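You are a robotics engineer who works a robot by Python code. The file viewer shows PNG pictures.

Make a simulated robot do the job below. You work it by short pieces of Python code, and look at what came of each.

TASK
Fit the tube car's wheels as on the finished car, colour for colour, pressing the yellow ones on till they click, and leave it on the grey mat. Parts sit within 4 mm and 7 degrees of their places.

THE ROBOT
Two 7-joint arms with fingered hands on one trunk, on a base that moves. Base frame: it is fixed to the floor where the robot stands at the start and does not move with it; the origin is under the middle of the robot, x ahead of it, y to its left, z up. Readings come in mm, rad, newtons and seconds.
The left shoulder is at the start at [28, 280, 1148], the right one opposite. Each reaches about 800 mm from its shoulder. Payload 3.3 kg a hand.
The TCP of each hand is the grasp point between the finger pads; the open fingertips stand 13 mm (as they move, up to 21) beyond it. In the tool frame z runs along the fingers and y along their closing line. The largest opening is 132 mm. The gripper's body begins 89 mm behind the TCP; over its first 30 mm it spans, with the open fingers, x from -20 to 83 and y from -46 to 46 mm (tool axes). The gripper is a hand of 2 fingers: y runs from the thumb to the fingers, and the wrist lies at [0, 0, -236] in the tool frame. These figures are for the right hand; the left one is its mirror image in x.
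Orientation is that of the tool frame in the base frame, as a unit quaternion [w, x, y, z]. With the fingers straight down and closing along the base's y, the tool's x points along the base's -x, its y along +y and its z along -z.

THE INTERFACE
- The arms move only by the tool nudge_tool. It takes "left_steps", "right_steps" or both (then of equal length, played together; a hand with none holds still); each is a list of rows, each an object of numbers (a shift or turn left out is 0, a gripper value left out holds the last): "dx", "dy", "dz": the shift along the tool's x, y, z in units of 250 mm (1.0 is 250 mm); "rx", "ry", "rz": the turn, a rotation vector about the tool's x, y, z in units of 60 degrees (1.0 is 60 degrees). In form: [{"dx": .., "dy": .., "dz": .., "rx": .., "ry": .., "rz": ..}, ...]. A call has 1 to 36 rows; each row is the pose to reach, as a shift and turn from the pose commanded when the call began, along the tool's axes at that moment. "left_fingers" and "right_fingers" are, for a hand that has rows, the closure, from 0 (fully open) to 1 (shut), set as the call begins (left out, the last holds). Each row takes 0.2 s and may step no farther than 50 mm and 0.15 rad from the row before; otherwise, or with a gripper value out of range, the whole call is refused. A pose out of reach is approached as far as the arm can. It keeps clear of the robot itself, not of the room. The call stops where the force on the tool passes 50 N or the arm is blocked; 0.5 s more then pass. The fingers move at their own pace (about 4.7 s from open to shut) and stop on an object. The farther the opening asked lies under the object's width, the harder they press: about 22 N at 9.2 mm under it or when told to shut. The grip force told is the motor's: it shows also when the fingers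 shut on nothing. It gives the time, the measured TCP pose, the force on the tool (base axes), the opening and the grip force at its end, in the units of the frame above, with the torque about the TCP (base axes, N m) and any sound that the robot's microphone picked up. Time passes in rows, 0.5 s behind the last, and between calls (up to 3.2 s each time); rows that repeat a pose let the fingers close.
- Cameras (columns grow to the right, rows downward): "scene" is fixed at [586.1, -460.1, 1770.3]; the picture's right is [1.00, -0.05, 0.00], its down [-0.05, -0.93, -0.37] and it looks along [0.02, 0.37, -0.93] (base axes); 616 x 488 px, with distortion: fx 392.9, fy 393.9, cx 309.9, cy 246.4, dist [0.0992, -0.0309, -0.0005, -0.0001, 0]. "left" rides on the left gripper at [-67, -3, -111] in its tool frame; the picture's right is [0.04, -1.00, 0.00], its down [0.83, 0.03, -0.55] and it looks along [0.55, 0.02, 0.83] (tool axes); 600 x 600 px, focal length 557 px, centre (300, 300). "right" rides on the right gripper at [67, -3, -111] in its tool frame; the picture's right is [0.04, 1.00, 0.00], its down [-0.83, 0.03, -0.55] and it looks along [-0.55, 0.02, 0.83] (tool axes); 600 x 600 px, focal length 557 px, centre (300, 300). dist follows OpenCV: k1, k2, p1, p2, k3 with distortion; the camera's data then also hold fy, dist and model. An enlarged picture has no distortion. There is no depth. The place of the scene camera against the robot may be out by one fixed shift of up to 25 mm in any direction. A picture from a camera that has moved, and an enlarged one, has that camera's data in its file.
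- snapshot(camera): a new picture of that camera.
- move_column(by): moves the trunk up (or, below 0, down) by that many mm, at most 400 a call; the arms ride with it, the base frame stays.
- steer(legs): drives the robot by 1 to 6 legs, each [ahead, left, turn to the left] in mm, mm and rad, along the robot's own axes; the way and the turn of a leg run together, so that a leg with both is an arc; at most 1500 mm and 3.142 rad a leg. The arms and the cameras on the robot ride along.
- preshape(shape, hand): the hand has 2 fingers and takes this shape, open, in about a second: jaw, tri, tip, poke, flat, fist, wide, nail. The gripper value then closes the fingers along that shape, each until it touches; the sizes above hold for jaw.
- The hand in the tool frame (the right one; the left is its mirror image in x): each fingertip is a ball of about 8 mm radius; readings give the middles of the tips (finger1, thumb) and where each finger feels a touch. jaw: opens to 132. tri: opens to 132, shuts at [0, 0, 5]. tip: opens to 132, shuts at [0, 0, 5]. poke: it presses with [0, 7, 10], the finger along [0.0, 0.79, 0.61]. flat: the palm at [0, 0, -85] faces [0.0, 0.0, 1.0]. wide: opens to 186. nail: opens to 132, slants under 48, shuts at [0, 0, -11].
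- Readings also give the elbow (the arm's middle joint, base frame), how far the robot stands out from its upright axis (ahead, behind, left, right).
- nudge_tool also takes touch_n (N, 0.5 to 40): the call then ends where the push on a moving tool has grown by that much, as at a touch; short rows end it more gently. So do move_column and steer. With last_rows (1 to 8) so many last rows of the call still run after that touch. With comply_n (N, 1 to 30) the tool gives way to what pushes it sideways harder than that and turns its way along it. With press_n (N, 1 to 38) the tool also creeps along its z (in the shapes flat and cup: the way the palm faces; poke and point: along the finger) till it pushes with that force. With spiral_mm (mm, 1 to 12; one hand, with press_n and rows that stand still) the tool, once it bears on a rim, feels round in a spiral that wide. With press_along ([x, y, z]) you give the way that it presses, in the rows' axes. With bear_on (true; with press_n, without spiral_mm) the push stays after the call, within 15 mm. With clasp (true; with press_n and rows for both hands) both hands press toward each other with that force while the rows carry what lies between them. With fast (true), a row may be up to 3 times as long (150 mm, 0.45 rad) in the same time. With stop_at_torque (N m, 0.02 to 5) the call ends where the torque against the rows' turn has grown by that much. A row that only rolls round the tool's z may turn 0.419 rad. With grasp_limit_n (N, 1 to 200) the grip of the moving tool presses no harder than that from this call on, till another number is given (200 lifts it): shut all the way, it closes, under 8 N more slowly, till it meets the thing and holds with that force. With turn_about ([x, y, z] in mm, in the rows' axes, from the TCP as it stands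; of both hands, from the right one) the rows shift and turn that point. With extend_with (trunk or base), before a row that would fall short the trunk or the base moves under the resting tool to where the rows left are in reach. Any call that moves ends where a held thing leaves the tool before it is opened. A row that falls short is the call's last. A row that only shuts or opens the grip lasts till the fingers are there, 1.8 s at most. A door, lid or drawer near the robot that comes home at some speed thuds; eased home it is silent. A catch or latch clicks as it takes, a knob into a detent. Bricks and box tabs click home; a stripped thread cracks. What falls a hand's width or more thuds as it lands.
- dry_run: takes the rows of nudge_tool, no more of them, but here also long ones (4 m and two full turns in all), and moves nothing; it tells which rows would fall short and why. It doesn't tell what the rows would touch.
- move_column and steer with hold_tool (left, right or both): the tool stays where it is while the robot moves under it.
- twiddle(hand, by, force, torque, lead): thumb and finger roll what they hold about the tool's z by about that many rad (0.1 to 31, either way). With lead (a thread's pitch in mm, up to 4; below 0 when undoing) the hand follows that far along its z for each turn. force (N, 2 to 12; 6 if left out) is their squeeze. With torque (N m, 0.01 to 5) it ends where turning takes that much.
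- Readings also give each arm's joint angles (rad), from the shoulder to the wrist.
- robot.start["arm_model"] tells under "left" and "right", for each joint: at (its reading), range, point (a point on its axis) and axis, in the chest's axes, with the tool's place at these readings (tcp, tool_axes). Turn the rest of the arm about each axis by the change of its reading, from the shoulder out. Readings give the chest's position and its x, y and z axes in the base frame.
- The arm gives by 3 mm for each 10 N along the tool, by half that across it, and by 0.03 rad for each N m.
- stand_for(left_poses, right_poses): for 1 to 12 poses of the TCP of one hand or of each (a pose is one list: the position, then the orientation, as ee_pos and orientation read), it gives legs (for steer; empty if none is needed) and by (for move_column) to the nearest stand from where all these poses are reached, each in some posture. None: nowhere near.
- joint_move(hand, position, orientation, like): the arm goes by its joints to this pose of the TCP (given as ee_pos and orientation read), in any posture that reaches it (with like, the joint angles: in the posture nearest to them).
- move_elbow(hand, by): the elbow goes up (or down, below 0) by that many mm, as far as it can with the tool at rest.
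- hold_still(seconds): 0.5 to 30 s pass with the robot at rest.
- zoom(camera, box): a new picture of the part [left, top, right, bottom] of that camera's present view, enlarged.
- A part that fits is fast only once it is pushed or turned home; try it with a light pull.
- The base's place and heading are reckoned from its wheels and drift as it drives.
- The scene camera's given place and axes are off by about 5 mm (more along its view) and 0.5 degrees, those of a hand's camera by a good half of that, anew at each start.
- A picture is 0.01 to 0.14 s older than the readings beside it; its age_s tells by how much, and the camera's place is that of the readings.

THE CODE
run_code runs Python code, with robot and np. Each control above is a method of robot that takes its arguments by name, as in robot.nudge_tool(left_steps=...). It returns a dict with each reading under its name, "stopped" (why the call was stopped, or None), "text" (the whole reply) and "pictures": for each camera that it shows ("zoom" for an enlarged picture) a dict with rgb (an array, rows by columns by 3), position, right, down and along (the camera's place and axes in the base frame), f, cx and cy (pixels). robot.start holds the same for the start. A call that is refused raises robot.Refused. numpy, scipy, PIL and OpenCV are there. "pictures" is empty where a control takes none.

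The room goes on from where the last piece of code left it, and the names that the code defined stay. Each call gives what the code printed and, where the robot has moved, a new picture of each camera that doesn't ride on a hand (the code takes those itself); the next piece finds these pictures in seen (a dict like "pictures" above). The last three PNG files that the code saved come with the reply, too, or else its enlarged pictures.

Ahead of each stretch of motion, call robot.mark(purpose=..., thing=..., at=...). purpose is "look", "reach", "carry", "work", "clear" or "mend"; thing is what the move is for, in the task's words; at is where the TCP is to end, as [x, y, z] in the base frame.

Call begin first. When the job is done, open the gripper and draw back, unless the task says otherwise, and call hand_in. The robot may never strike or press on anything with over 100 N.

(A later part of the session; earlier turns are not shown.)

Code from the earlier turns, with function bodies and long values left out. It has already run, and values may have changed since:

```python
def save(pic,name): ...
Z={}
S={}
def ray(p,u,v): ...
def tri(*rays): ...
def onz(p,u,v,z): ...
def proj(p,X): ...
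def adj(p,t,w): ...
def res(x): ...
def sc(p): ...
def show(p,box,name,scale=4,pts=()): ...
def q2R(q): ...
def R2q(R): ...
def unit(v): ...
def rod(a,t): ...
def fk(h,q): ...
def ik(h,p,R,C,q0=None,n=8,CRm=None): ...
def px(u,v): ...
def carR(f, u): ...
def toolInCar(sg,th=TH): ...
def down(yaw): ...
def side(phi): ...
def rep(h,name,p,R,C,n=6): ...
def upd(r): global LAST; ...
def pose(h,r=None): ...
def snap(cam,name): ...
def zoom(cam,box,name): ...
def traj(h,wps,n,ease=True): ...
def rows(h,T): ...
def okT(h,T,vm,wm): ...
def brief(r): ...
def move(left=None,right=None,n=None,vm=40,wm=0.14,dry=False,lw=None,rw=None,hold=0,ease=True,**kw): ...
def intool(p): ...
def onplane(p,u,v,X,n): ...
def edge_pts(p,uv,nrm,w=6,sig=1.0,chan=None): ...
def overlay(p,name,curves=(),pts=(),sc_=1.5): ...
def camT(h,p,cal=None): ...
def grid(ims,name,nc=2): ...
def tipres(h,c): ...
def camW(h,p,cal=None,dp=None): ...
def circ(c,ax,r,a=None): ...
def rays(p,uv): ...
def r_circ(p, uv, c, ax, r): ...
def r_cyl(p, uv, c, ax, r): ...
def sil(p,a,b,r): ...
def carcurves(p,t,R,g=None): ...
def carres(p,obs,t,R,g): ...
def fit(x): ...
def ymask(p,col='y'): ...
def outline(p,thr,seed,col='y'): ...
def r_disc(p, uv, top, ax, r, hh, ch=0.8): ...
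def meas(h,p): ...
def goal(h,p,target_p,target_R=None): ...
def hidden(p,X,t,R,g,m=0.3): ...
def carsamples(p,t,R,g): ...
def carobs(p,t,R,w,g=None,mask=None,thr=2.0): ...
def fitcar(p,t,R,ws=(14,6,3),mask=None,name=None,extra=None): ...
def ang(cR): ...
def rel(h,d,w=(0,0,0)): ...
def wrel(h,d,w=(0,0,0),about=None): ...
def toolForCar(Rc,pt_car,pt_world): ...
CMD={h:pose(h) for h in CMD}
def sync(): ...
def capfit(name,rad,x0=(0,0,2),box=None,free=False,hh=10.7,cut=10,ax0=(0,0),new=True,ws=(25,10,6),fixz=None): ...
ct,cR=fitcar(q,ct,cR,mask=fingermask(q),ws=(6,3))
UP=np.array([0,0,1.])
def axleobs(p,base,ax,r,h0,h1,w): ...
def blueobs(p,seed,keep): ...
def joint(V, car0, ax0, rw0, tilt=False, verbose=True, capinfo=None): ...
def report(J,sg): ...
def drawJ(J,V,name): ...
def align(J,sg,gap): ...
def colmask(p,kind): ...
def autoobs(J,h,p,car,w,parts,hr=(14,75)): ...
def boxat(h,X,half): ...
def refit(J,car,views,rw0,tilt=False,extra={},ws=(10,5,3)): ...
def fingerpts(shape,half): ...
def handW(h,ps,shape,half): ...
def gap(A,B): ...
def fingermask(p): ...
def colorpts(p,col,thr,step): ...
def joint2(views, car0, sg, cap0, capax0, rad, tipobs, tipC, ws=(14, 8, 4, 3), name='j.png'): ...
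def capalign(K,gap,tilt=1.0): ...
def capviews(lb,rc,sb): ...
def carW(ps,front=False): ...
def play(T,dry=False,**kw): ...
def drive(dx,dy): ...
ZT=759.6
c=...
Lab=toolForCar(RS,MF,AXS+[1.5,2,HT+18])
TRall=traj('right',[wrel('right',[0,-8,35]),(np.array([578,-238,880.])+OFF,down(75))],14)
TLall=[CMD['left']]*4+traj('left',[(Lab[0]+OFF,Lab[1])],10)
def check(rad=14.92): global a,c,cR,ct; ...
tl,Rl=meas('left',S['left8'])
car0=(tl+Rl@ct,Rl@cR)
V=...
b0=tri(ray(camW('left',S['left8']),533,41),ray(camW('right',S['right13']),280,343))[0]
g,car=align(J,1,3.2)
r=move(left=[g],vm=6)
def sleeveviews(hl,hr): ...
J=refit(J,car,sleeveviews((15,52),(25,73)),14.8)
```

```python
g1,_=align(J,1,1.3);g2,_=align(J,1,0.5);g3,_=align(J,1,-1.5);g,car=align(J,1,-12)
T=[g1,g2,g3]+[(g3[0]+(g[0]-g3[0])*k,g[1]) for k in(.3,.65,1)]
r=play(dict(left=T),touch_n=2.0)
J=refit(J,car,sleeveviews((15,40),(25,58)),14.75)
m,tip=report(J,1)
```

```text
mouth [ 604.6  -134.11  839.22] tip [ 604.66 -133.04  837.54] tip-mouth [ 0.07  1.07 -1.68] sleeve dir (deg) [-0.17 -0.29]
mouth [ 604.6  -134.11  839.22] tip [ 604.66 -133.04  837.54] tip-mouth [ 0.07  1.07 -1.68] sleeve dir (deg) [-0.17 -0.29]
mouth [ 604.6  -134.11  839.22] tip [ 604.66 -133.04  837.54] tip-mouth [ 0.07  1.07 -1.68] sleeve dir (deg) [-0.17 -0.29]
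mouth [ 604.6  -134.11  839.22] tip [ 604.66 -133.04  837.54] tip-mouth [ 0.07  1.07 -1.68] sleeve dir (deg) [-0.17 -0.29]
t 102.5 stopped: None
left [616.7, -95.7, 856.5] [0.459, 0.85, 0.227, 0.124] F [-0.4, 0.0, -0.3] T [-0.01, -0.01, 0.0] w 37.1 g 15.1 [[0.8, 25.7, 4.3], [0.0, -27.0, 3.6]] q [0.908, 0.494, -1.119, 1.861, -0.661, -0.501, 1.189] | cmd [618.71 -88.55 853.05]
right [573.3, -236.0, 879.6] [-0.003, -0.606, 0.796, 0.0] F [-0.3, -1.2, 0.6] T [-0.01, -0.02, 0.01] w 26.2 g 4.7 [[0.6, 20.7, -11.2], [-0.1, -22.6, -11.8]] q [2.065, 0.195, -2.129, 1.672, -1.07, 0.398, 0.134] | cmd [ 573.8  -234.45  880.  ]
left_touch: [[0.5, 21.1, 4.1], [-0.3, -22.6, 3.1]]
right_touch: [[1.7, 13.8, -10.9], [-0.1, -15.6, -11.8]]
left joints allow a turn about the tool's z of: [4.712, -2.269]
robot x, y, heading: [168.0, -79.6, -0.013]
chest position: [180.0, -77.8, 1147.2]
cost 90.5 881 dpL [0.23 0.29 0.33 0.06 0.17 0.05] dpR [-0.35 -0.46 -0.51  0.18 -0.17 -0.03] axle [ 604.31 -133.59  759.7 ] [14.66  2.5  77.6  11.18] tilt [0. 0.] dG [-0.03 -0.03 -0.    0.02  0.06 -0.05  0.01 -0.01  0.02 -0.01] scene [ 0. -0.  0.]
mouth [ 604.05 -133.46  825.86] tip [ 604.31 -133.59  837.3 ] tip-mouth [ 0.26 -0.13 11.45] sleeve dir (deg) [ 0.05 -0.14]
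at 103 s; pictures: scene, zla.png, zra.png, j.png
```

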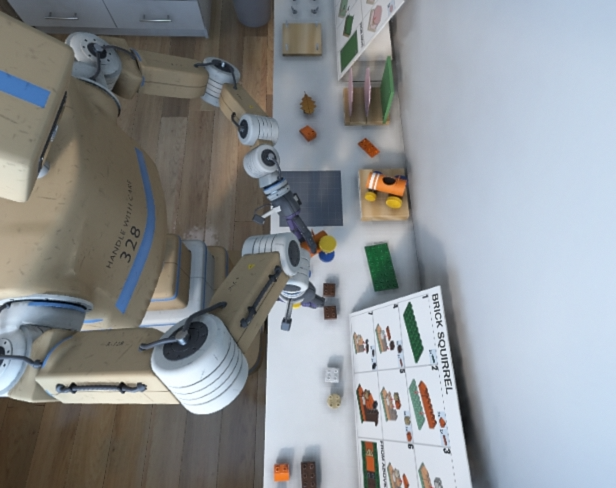

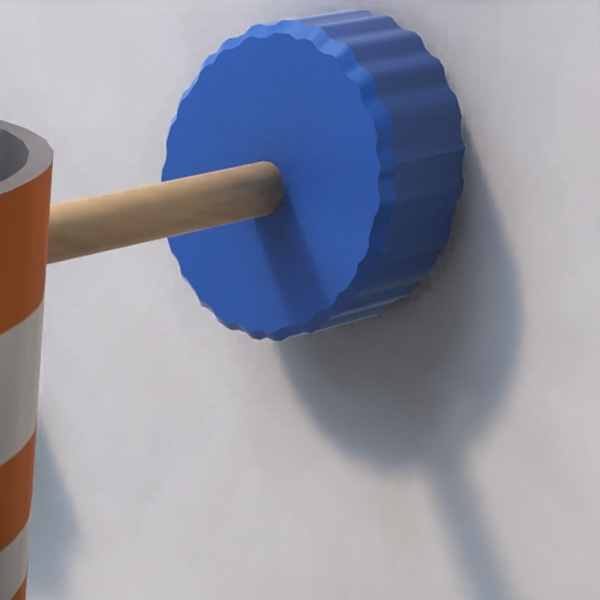

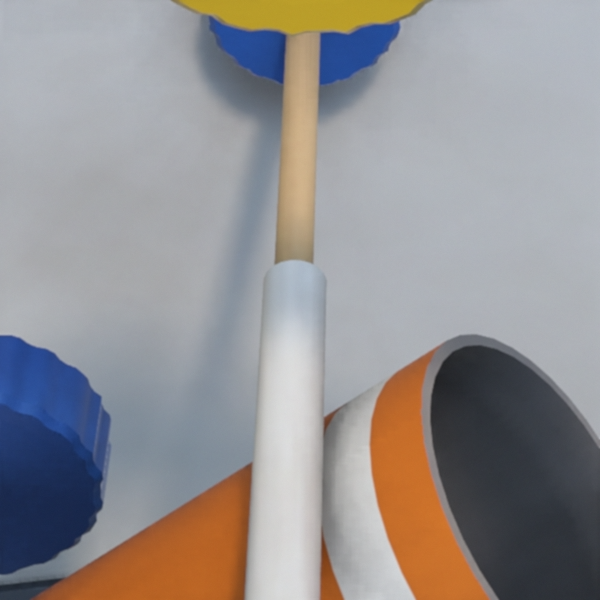

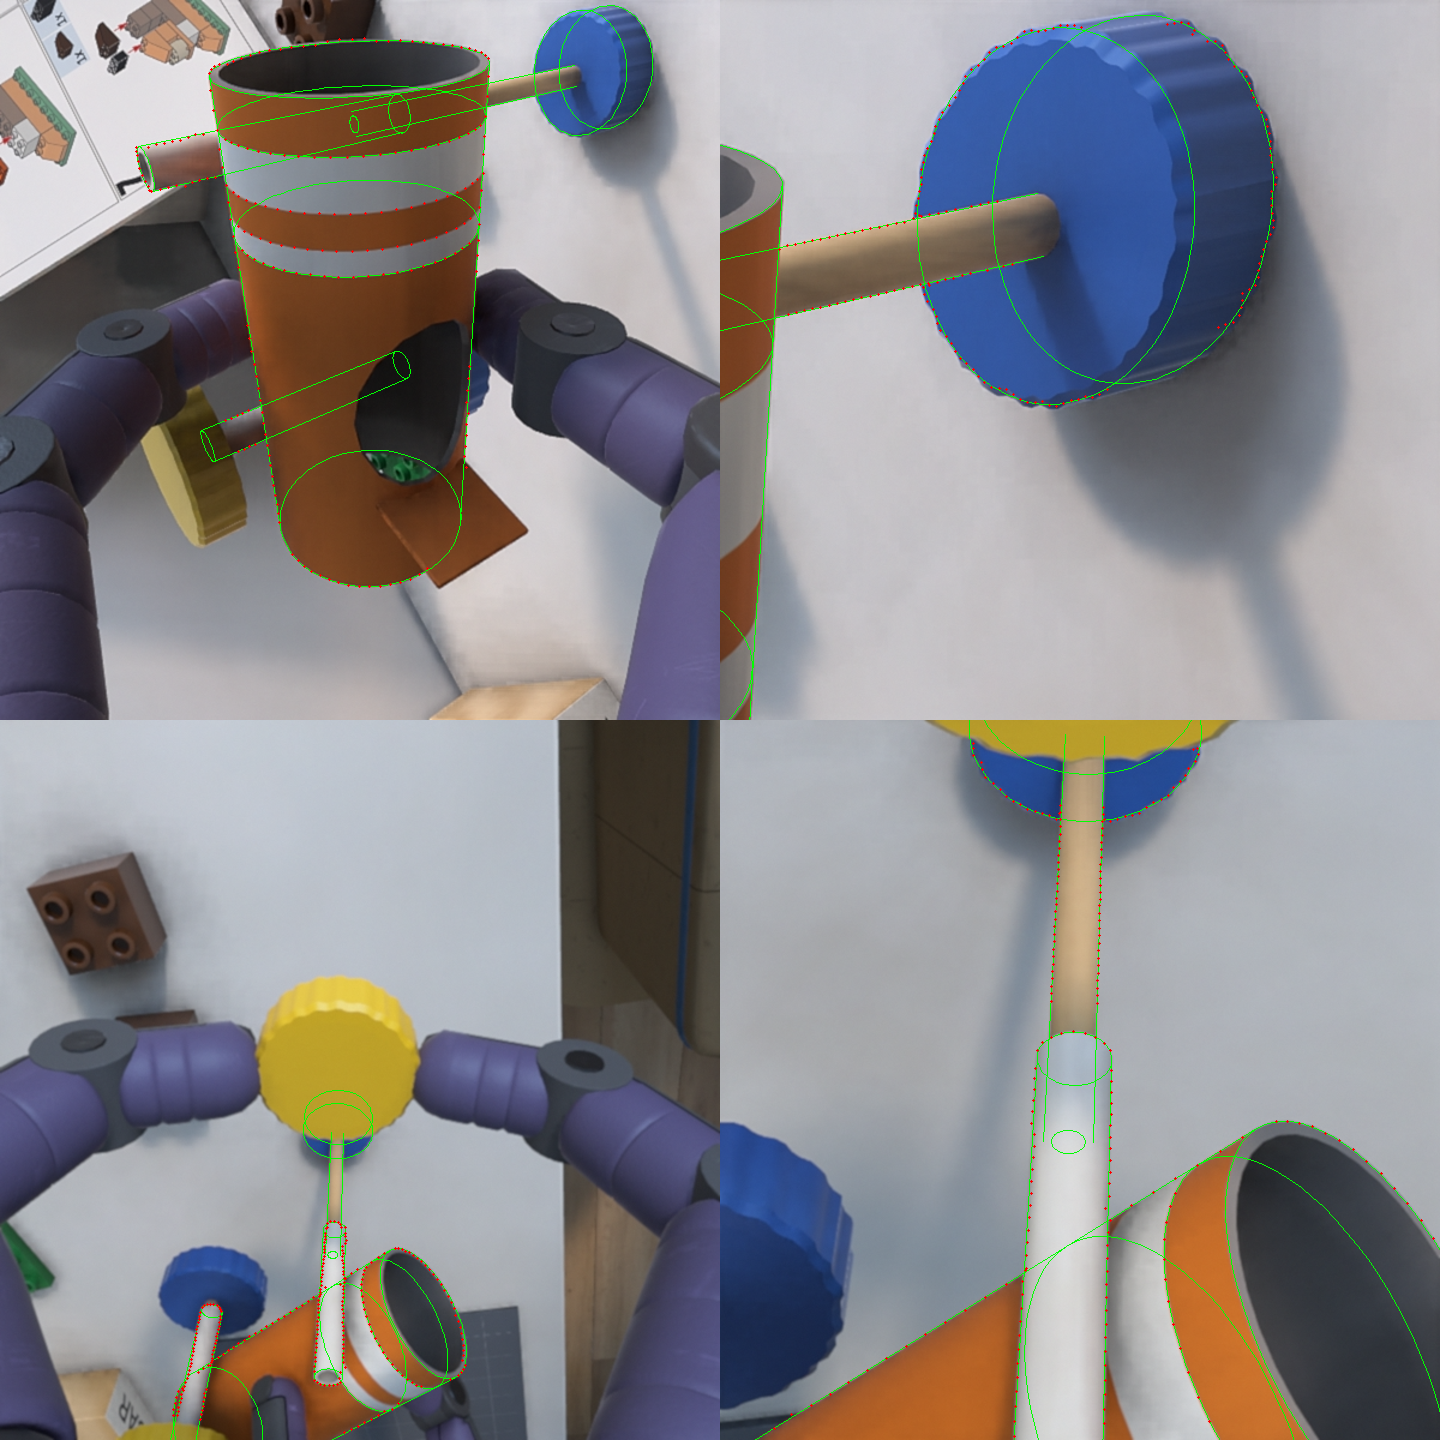

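```python
car=(J['t']+[.25,0,-54.3],J['R'])
r=move(left=[wrel('left',[.25,0,-54.0])],n=12,touch_n=2.0)
check();snap('left','left9');snap('right','right14');zoom('left',[10,70,170,230],'la');zoom('right',[228,375,328,475],'rt')
```

```text
t 105.5 stopped: None
left [617.5, -94.9, 802.3] [0.459, 0.85, 0.228, 0.125] F [0.2, 0.3, -0.7] T [-0.02, 0.02, -0.01] w 37.2 g 15.4 [[0.8, 25.7, 4.3], [0.0, -27.0, 3.6]] q [0.798, 0.478, -1.162, 1.738, -0.499, -0.44, 0.991] | cmd [618.96 -88.55 799.05]
right [573.3, -236.0, 879.6] [-0.003, -0.606, 0.796, 0.0] F [0.4, 0.1, -0.1] T [0.01, 0.03, 0.02] w 26.2 g 5.4 [[0.6, 20.7, -11.2], [-0.1, -22.6, -11.8]] q [2.065, 0.195, -2.129, 1.672, -1.07, 0.398, 0.134] | cmd [ 573.8  -234.45  880.  ]
left_touch: [[0.3, 21.1, 3.8], [0.0, -22.2, 2.8]]
right_touch: [[1.4, 13.8, -11.2], [-0.2, -16.1, -11.6]]
left joints allow a turn about the tool's z of: [4.712, -2.618]
robot x, y, heading: [168.0, -79.6, -0.013]
chest position: [179.9, -77.8, 1147.2]
fit: n 216 median res 0.24
car in tool [ 2.58 -0.29  2.67] [ 0.48 -0.62 -0.18]
cap in tool [  0.74  -1.67 -13.25  -3.27   2.44] 1.03
at 106 s; pictures: scene, right14.png, zla.png, zrt.png
```

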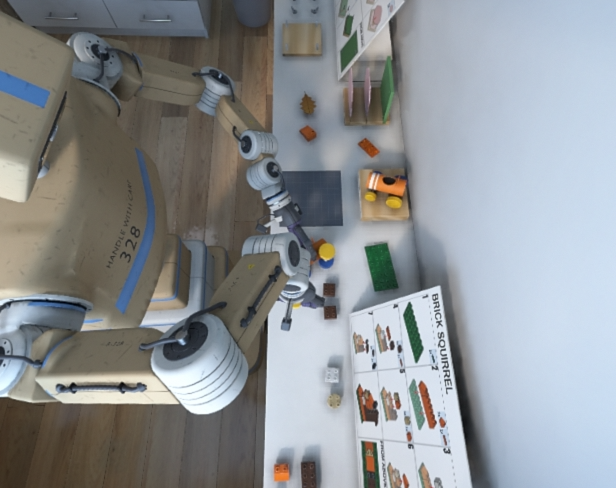

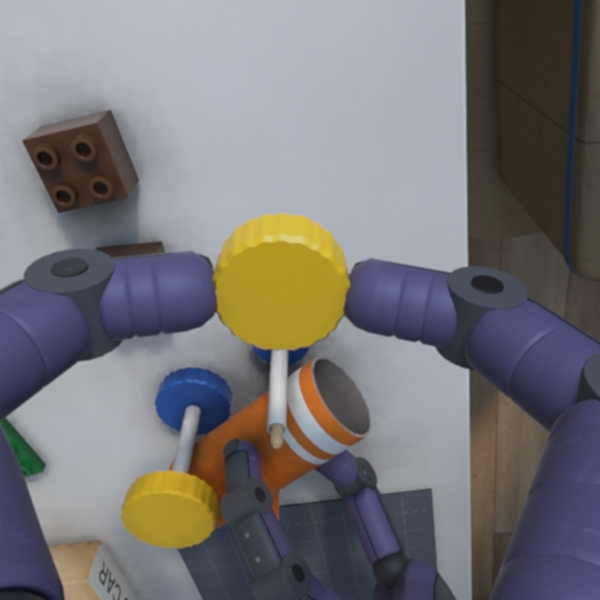

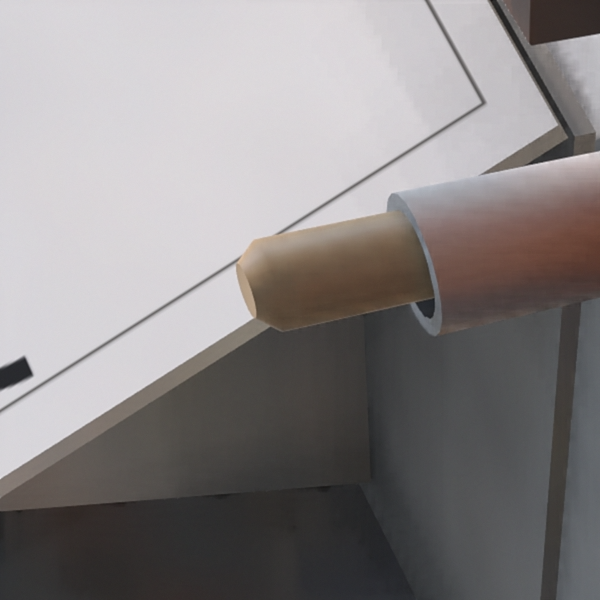

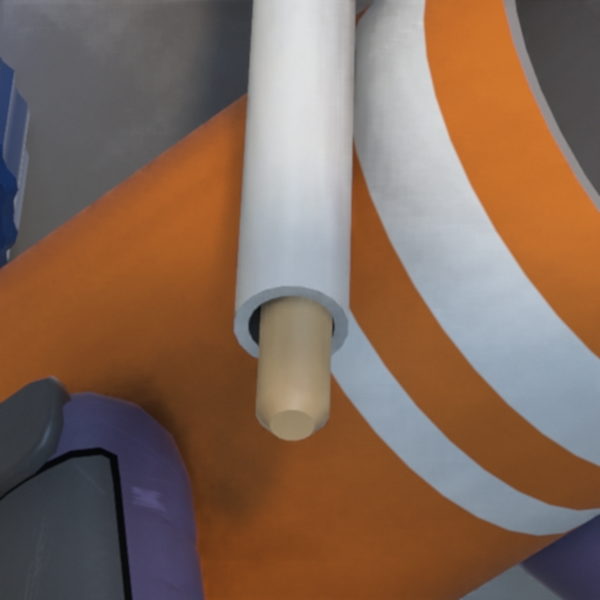

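```python
J=refit(J,car,[('left',S['left9'],'c',None),('left',Z['la'],'c',None),('right',S['right14'],'c',None),('right',Z['rt'],'c',None)],14.7,ws=(12,8,4,3))
tip,e=tri(ray(J['cam']('left',Z['la']),246.5,291),ray(J['cam']('right',Z['rt']),292,425));tipC=J['R'].T@(tip-J['t']);print(tip,e,'tip in car',tipC)
tr,Rr=J['cam']('right',S['right14'])['toolW'];corr=CMD['right'][0]-tr;print(corr)
Rp=down(70)
Rg=(tip+[0,0,7]-Rp@np.array([0.6,-1.4,-2.6])+corr,Rp);Rw=[(Rg[0]+[-5,-18,16],down(71)),Rg]
A=np.r_[handW('left',pose('left'),'jaw',26.5),carW(pose('left'))]
gs=[round(gap(A,handW('right',ps,'nail',22)),1) for ps in traj('right',Rw,10)+[(Rg[0]-[0,0,15]-corr,Rp)]];print(gs)
d=move(right=Rw,dry=True,vm=25)
if 'every row' in d['text'] and min(gs[:-1])>8:
    robot.mark(purpose='carry',thing='small yellow wheel onto the front axle',at=[float(v) for v in Rg[0]-[0,0,7]])
    r=move(right=Rw,vm=25)
    BX=([0,40,230,270],[180,90,440,350],[280,225,345,285]);V2=capviews(*BX)
```

```text
cost 62.8 593 dpL [ 0.14  0.41  0.11 -0.04  0.06 -0.07] dpR [-0.22 -0.65 -0.17 -0.01 -0.05  0.07] axle [ 1.18e+11  5.26e+11 -1.17e+12] [14.7  2.5 77.6 10.7] tilt [-0.  0.] dG [-0.01 -0.12 -0.03  0.06  0.05  0.01  0.02  0.01  0.05  0.03] scene [ 0. -0.  0.]
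[ 604.41 -133.3   836.9 ] [0.032230395835453986, 0.03223039583530638] tip in car [ 33.29  37.4  -25.47]
[-0.18  2.39  0.76]
[np.float64(105.4), np.float64(96.3), np.float64(85.0), np.float64(72.7), np.float64(60.2), np.float64(48.5), np.float64(38.7), np.float64(30.7), np.float64(23.2), np.float64(17.4), np.float64(6.9)]
7 every row is in reach
right fingertips at the last pose, as now bent (base frame): [[585.0, -125.0, 852.0], [625.0, -140.0, 853.0]]
t 107.5 stopped: None
left [617.3, -94.5, 802.5] [0.46, 0.849, 0.227, 0.126] F [0.0, -0.2, 0.0] T [0.0, 0.02, 0.03] w 37.2 g 14.9 [[0.8, 25.7, 4.3], [0.0, -27.0, 3.6]] q [0.798, 0.478, -1.162, 1.738, -0.499, -0.44, 0.991] | cmd [618.96 -88.55 799.05]
right [604.0, -131.2, 841.2] [-0.003, -0.573, 0.819, -0.002] F [0.4, 0.4, 0.1] T [-0.03, -0.01, -0.01] w 26.2 g 5.1 [[0.6, 20.7, -11.2], [-0.1, -22.6, -11.8]] q [1.899, -0.199, -2.159, 1.161, -1.077, 0.504, 0.168] | cmd [ 603.12 -129.87  842.07]
left_touch: [[0.1, 20.4, 4.3], [1.1, -22.0, 3.2]]
right_touch: [[1.5, 14.3, -10.6], [0.5, -16.7, -11.9]]
right joints allow a turn about the tool's z of: [3.142, -1.396]
robot x, y, heading: [168.0, -79.6, -0.013]
chest position: [180.0, -77.0, 1147.2]
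at 107 s; pictures: scene, zlb.png, zrc.png, zsb.png
```

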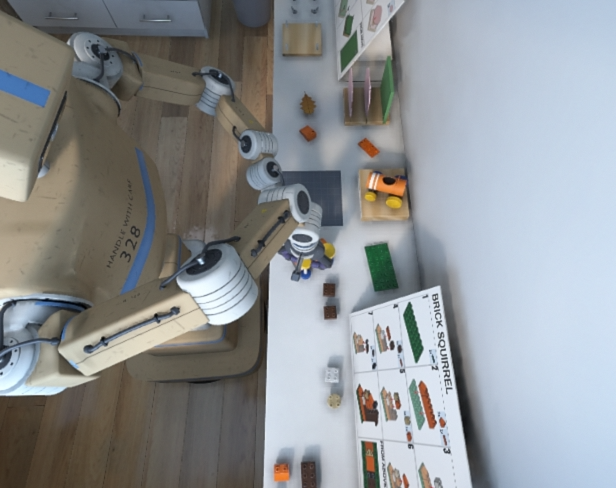

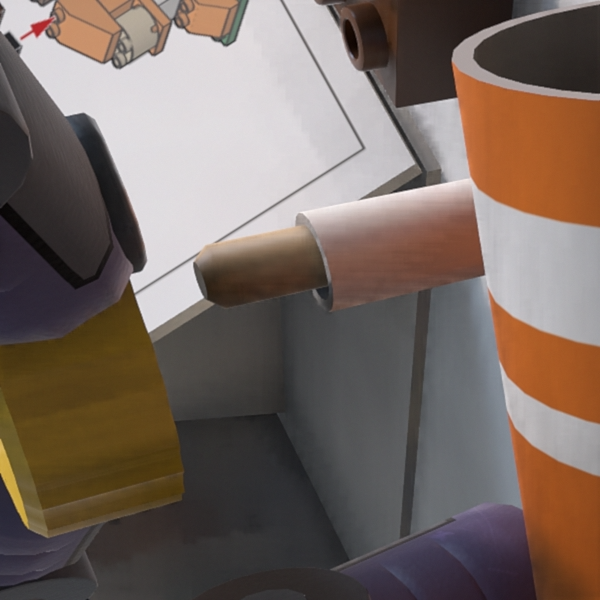

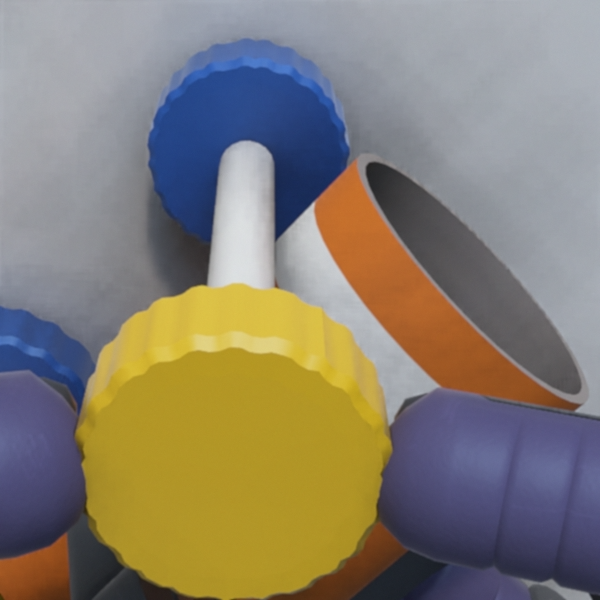

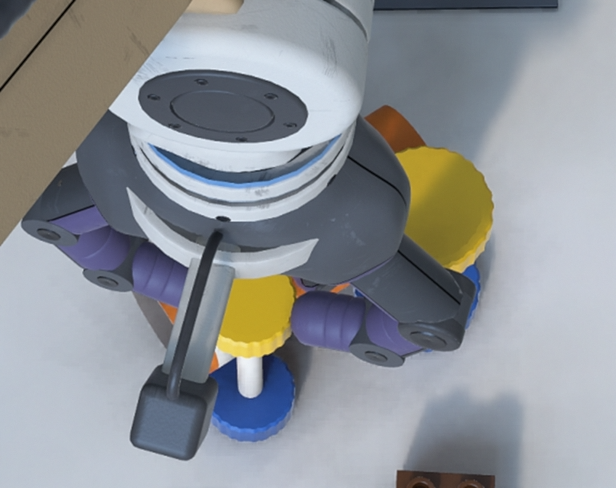

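```python
def capviews2():
    snap('left','left10');snap('right','right15');zoom('left',[0,40,230,270],'lb');zoom('right',[180,95,445,360],'rc')
    return [('left',S['left10'],'cy'),('left',Z['lb'],'cy'),('right',S['right15'],'cyw'),('right',Z['rc'],'cyw')]
V2=capviews2();tr,Rr=meas('right',S['right15']);tl,Rl=meas('left',S['left10'])
K=joint2(V2,(tl+Rl@ct,Rl@cR),1,tr+Rr@[1.0,-1.5,-14.3],-UP,14.7,{1:(201,281)},tipC,ws=(20,12,6,3))
```

```text
cost 128.5 845 dpL [ 0.32 -0.2   0.52 -0.36  0.14 -0.16] dpR [-0.49  0.31 -0.81  0.33 -0.09  0.15] sc [-0. -0.  0.  0.  0.  0.] rad,hh [14.49 11.88] base [ 604.62 -133.96  760.36] tipC [ 33.17  37.38 -25.44]
tip [ 604.72 -133.59  837.45] hole [ 604.65 -134.01  844.61] tip-hole [ 0.07  0.42 -7.15] cap down-axis tilt [-1.29 -2.35] sleeve dir [-0.07 -0.19]
at 107 s; pictures: zlb.png, zrc.png, j.png
```

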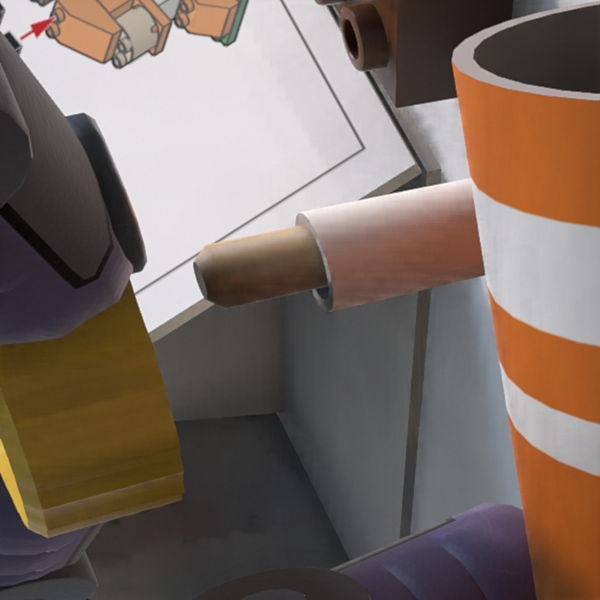

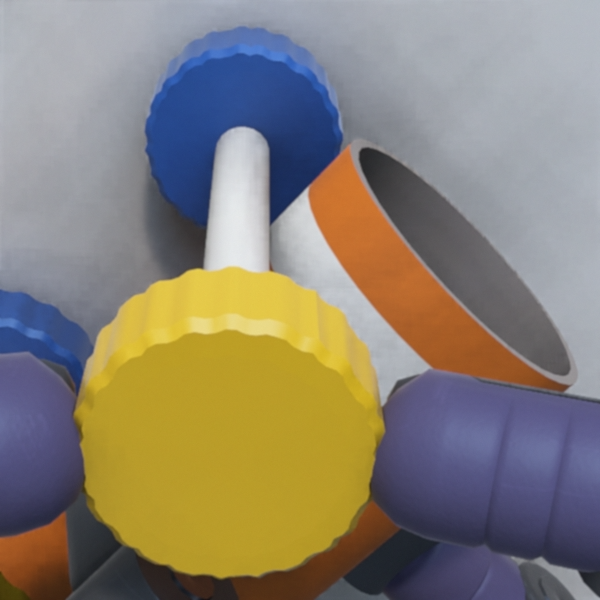

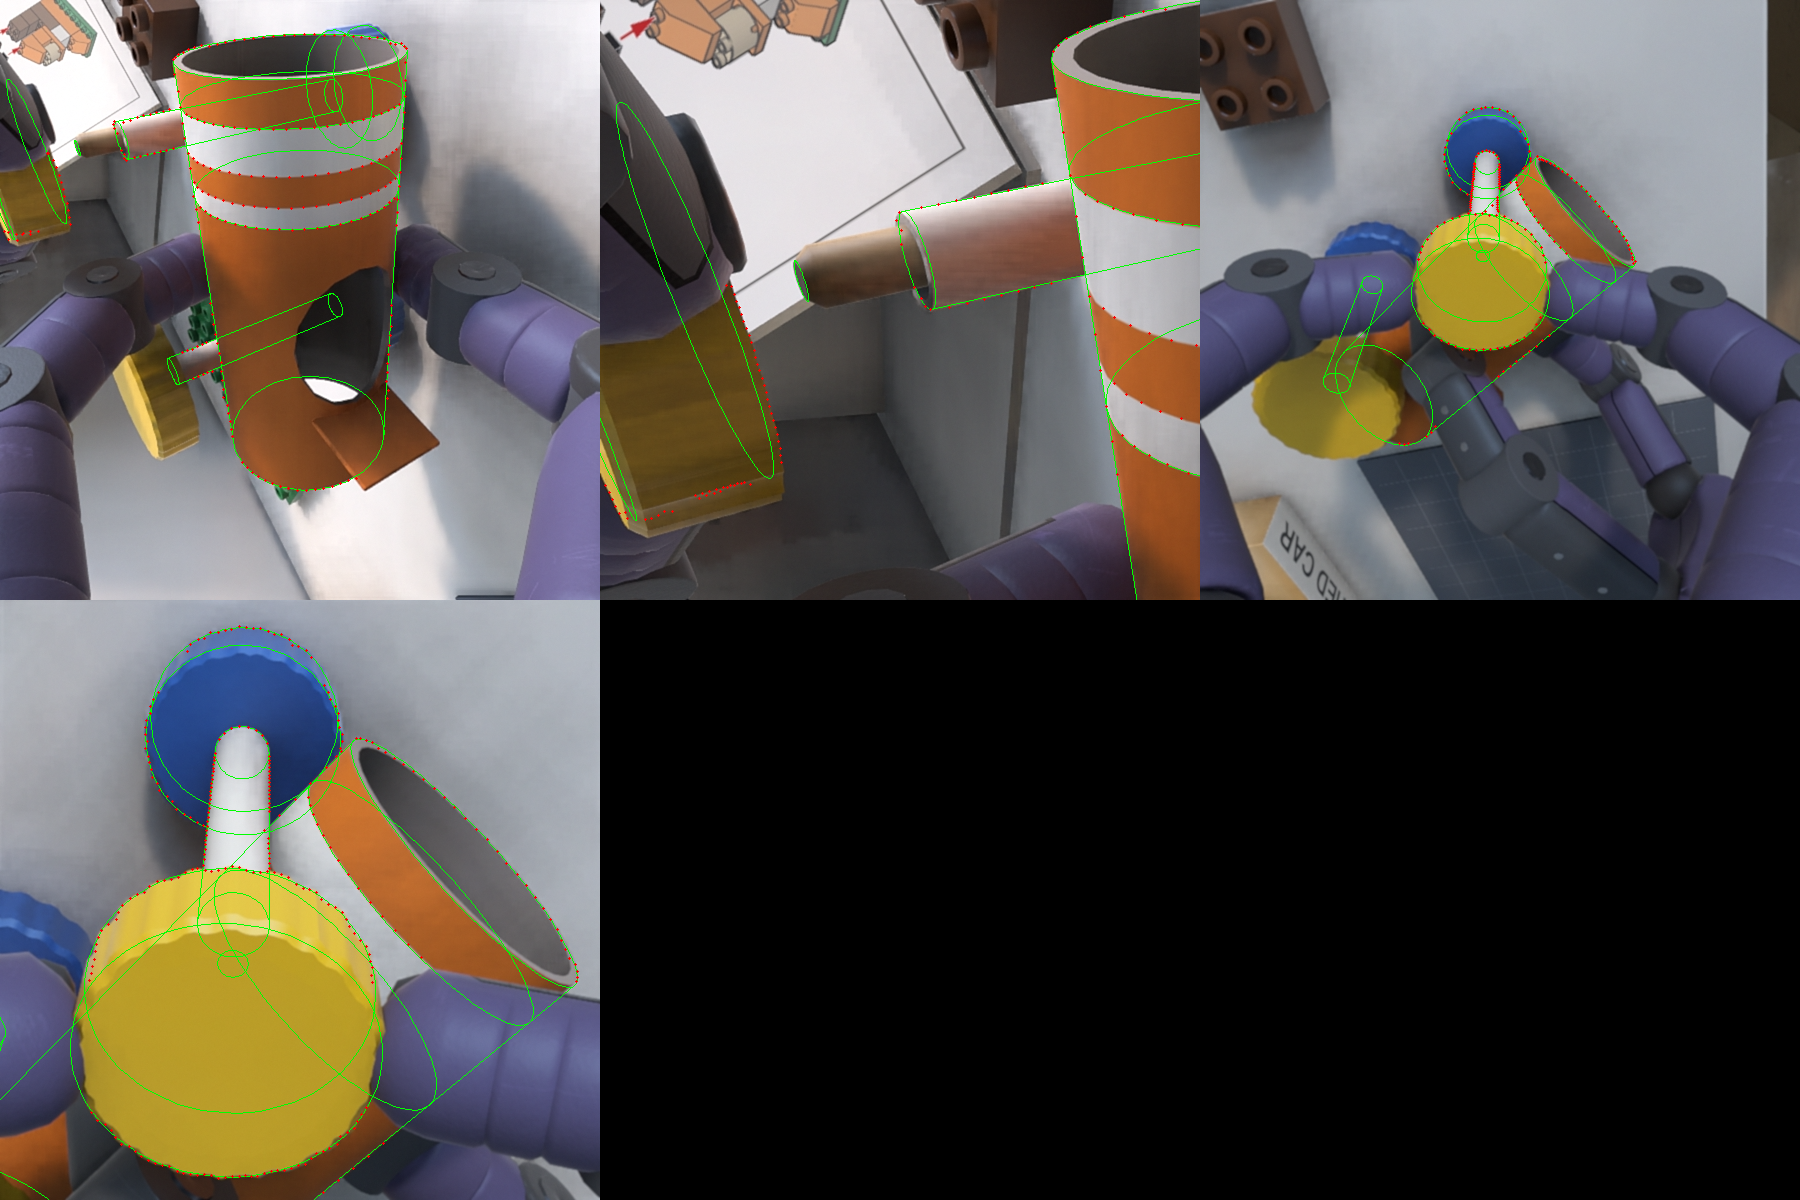

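```python
_cp=colorpts
def colorpts(p,col,thr,step): return _cp(p,col,0.2 if col=='y' else 0.35,step)
K=joint2(V2,(tl+Rl@ct,Rl@cR),1,tr+Rr@[1.0,-1.5,-14.3],-UP,14.7,{1:(201,281)},tipC,ws=(20,12,6,3))
```

```text
cost 104.4 855 dpL [ 0.39 -0.35  0.31  0.23  0.24 -0.11] dpR [-0.61  0.54 -0.49 -0.26 -0.23  0.14] sc [ 0. -0. -0.  0.  0.  0.] rad,hh [14.78 11.28] base [ 604.74 -134.01  759.73] tipC [ 33.29  37.14 -25.43]
tip [ 604.48 -133.7   836.99] hole [ 604.97 -132.71  844.  ] tip-hole [-0.5  -1.   -7.01] cap down-axis tilt [-0.1   0.19] sleeve dir [-0.31 -0.09]
at 107 s; pictures: j.png
```

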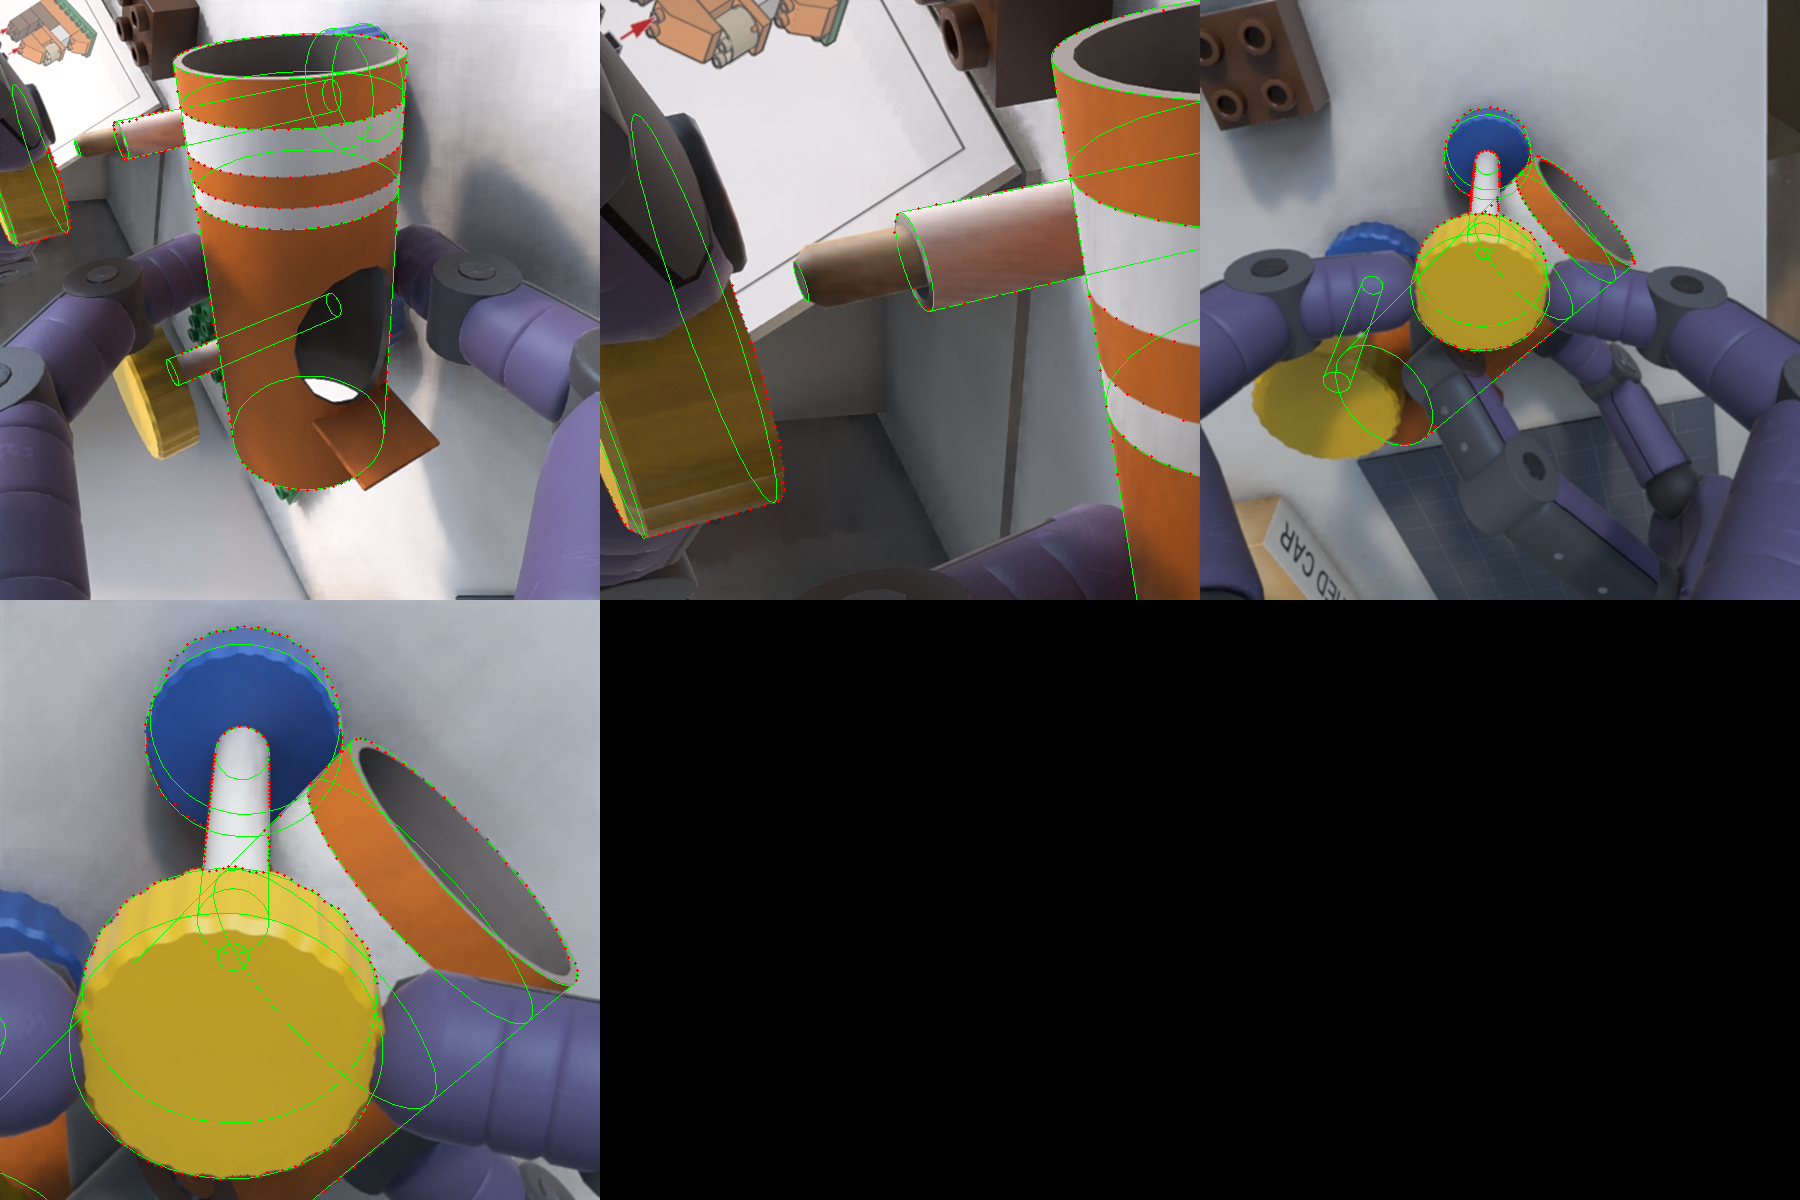

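```python
g,cp=capalign(K,1.5,tilt=0)
r=move(right=[g],n=2,ease=False)
K=joint2(capviews2(),(K['t'],K['R']),1,cp,-UP,14.75,{1:(201,281)},tipC,ws=(16,10,5,3))
```

```text
t 108.4 stopped: None
left [617.4, -94.4, 802.4] [0.459, 0.85, 0.228, 0.124] F [-0.6, 0.2, -0.5] T [0.03, 0.01, 0.0] w 37.2 g 15.3 [[0.8, 25.7, 4.3], [0.0, -27.0, 3.6]] q [0.798, 0.478, -1.162, 1.738, -0.499, -0.44, 0.991] | cmd [618.96 -88.55 799.05]
right [604.5, -133.8, 835.8] [-0.003, -0.569, 0.822, 0.001] F [0.4, 0.1, 0.1] T [0.01, 0.0, -0.02] w 26.2 g 4.8 [[0.6, 20.7, -11.2], [-0.1, -22.6, -11.8]] q [1.885, -0.188, -2.157, 1.166, -1.07, 0.49, 0.175] | cmd [ 602.62 -130.86  836.56]
left_touch: [[0.0, 21.4, 3.4], [-0.1, -22.3, 2.4]]
right_touch: [[0.4, 13.6, -10.9], [0.0, -15.3, -12.6]]
right joints allow a turn about the tool's z of: [3.142, -1.396]
robot x, y, heading: [168.0, -79.6, -0.013]
chest position: [180.1, -77.1, 1147.2]
cost 108.1 854 dpL [ 0.42 -0.25  0.12  0.23  0.18 -0.09] dpR [-0.65  0.39 -0.18 -0.26 -0.17  0.12] sc [-0. -0. -0.  0.  0. -0.] rad,hh [14.81 11.17] base [ 604.8  -133.76  759.22] tipC [ 33.28  37.17 -25.43]
tip [ 604.72 -133.59  836.67] hole [ 604.77 -133.94  838.26] tip-hole [-0.05  0.35 -1.59] cap down-axis tilt [0.16 0.29] sleeve dir [-0.22 -0.21]
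at 108 s; pictures: scene, zlb.png, zrc.png, j.png
```

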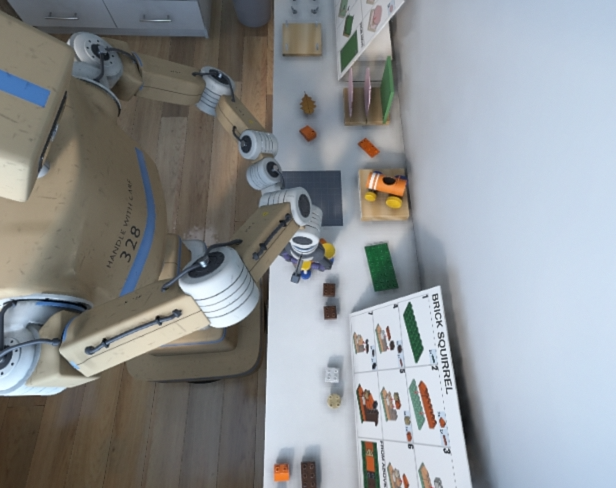

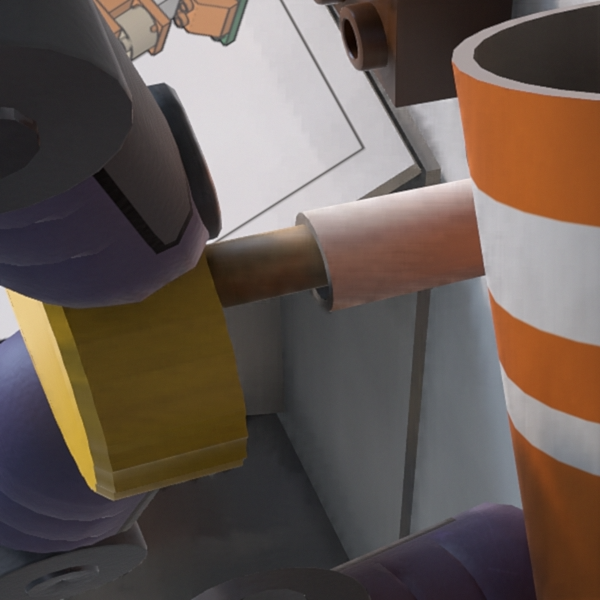

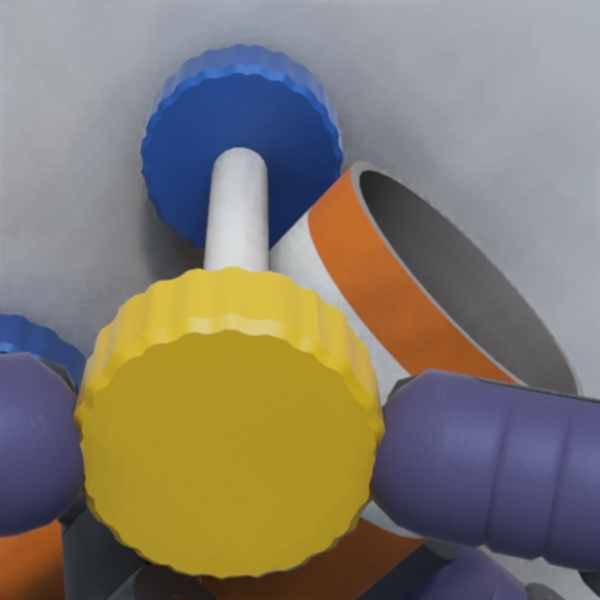

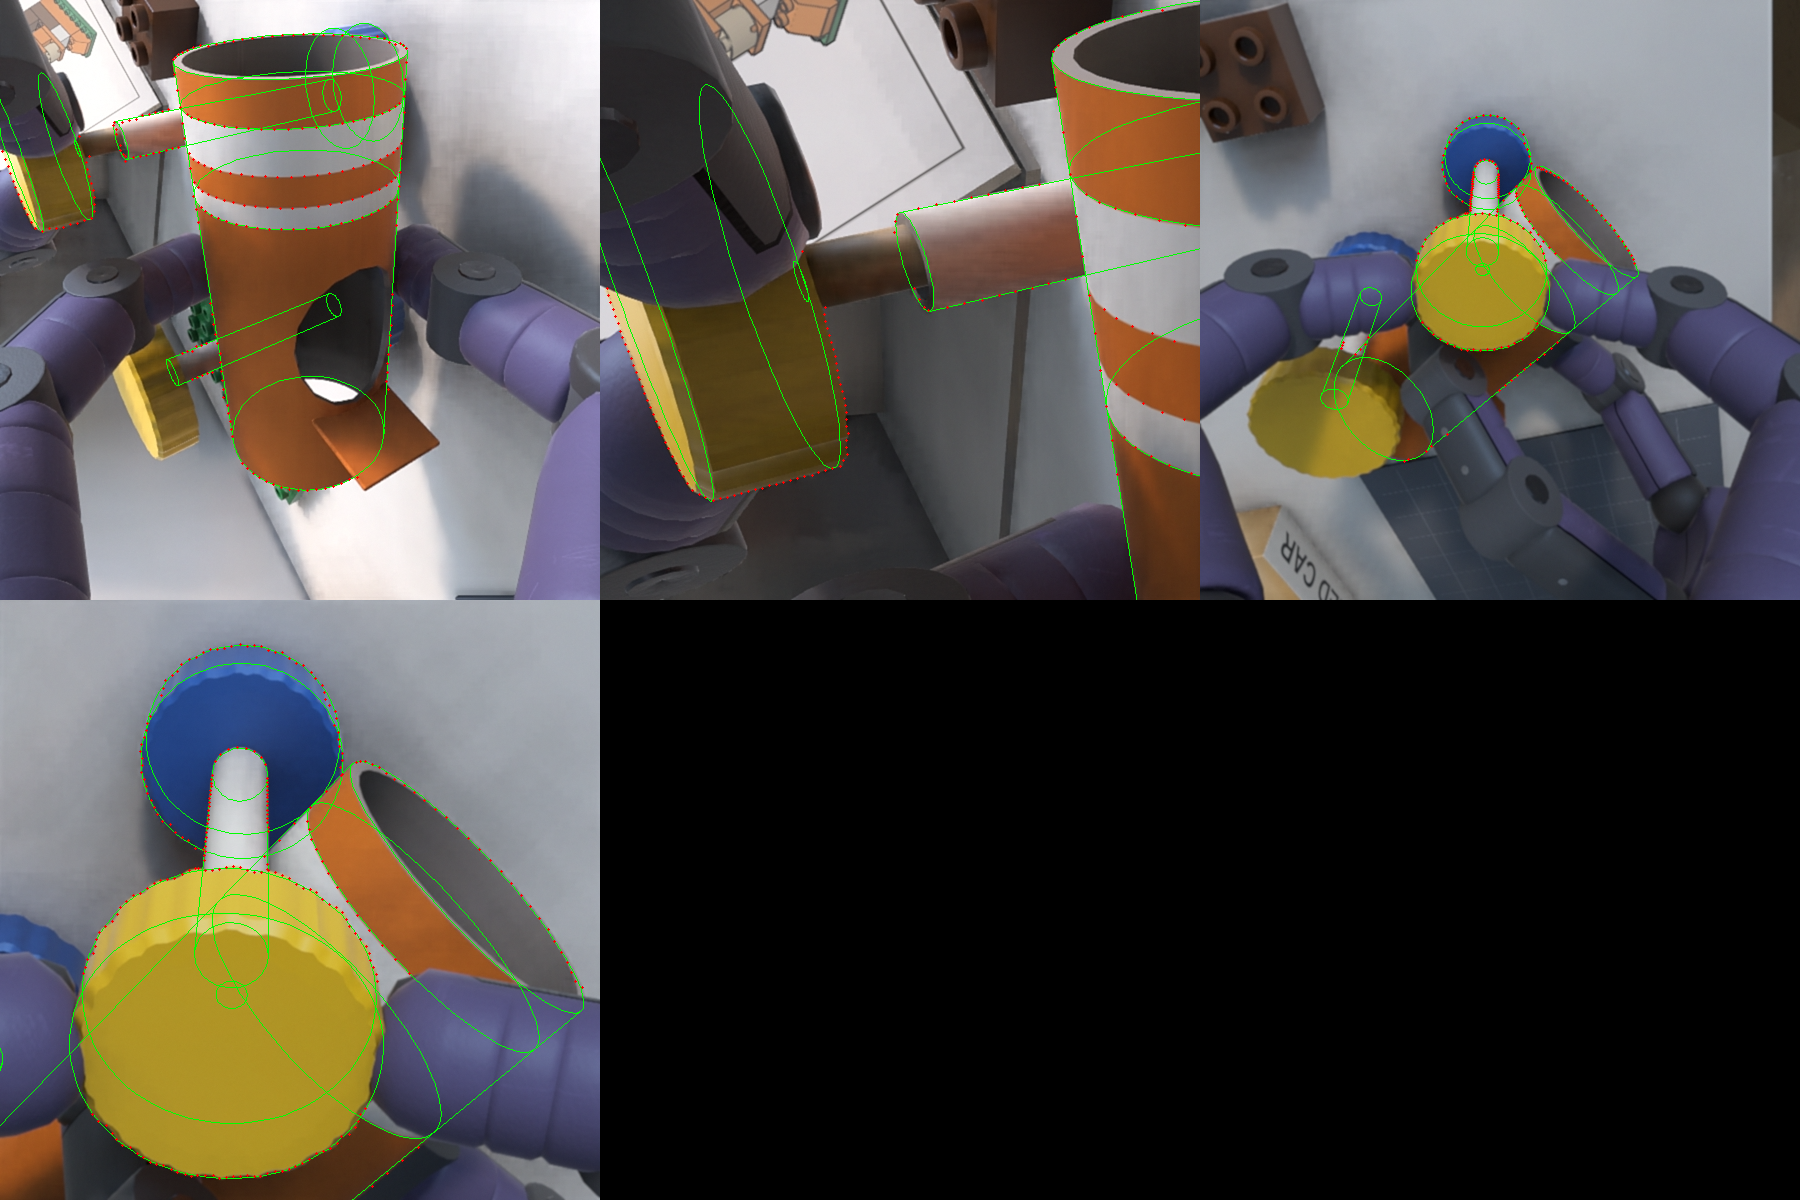

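```python
robot.mark(purpose='work',thing='small yellow wheel, press onto the front axle',at=[604.5,-133.5,825])
T=[wrel('right',[0,.25,-z]) for z in (1.2,2.4,3.6,4.8,6,7.2,8.4,9.6,10.8,12,13)]
p0=pose('right')[0];c0=CMD['right'][0].copy()
r=upd(robot.nudge_tool(right_steps=rows('right',T),touch_n=6))
dz=pose('right')[0][2]-p0[2];CMD['right']=(c0+[0,.25,dz],T[-1][1]) if r['stopped'] else T[-1];brief(r);print(dz)
K=joint2(capviews2(),(K['t'],K['R']),1,K['cp']+[0,.25,max(dz+.3,-9.1)],-UP,14.75,{1:(201,281)},tipC,ws=(16,10,5,3))
print('width',K['cp'][2]-K['b'][2])
```

```text
t 110.8 stopped: None
left [617.3, -94.4, 802.5] [0.459, 0.849, 0.228, 0.125] F [-0.3, 0.0, -0.8] T [-0.02, 0.0, 0.0] w 37.2 g 15.5 [[0.8, 25.7, 4.3], [0.0, -27.0, 3.6]] q [0.798, 0.478, -1.162, 1.738, -0.499, -0.44, 0.991] | cmd [618.96 -88.55 799.05]
right [603.0, -131.2, 824.0] [-0.001, -0.57, 0.822, 0.001] F [-0.2, 0.4, 4.0] T [-0.01, -0.04, 0.0] w 26.5 g 4.9 [[0.3, 20.1, -12.4], [-0.1, -22.6, -11.8]] q [1.857, -0.194, -2.168, 1.155, -1.058, 0.471, 0.173] | cmd [ 602.62 -130.61  823.56]
left_touch: [[-0.2, 21.3, 4.5], [-0.3, -21.7, 3.2]]
right_touch: [[1.1, 13.2, -12.1], [-0.3, -16.0, -11.5]]
right joints allow a turn about the tool's z of: [3.142, -1.396]
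robot x, y, heading: [168.0, -79.6, -0.013]
chest position: [179.7, -77.0, 1147.2]
heard: snap
-11.799999999999955
cost 105.1 838 dpL [ 0.15  0.28  0.24  0.11  0.03 -0.05] dpR [-0.23 -0.44 -0.37 -0.16 -0.02  0.04] sc [ 0. -0. -0. -0. -0.  0.] rad,hh [14.82 11.38] base [ 604.54 -133.25  759.08] tipC [ 33.26  37.2  -25.43]
tip [ 604.35 -133.07  836.87] hole [ 604.28 -132.99  828.74] tip-hole [ 0.07 -0.08  8.12] cap down-axis tilt [ 0.39 -0.08] sleeve dir [-0.32 -0.21]
width 81.04935630222303
at 111 s; pictures: scene, zlb.png, zrc.png, j.png
```

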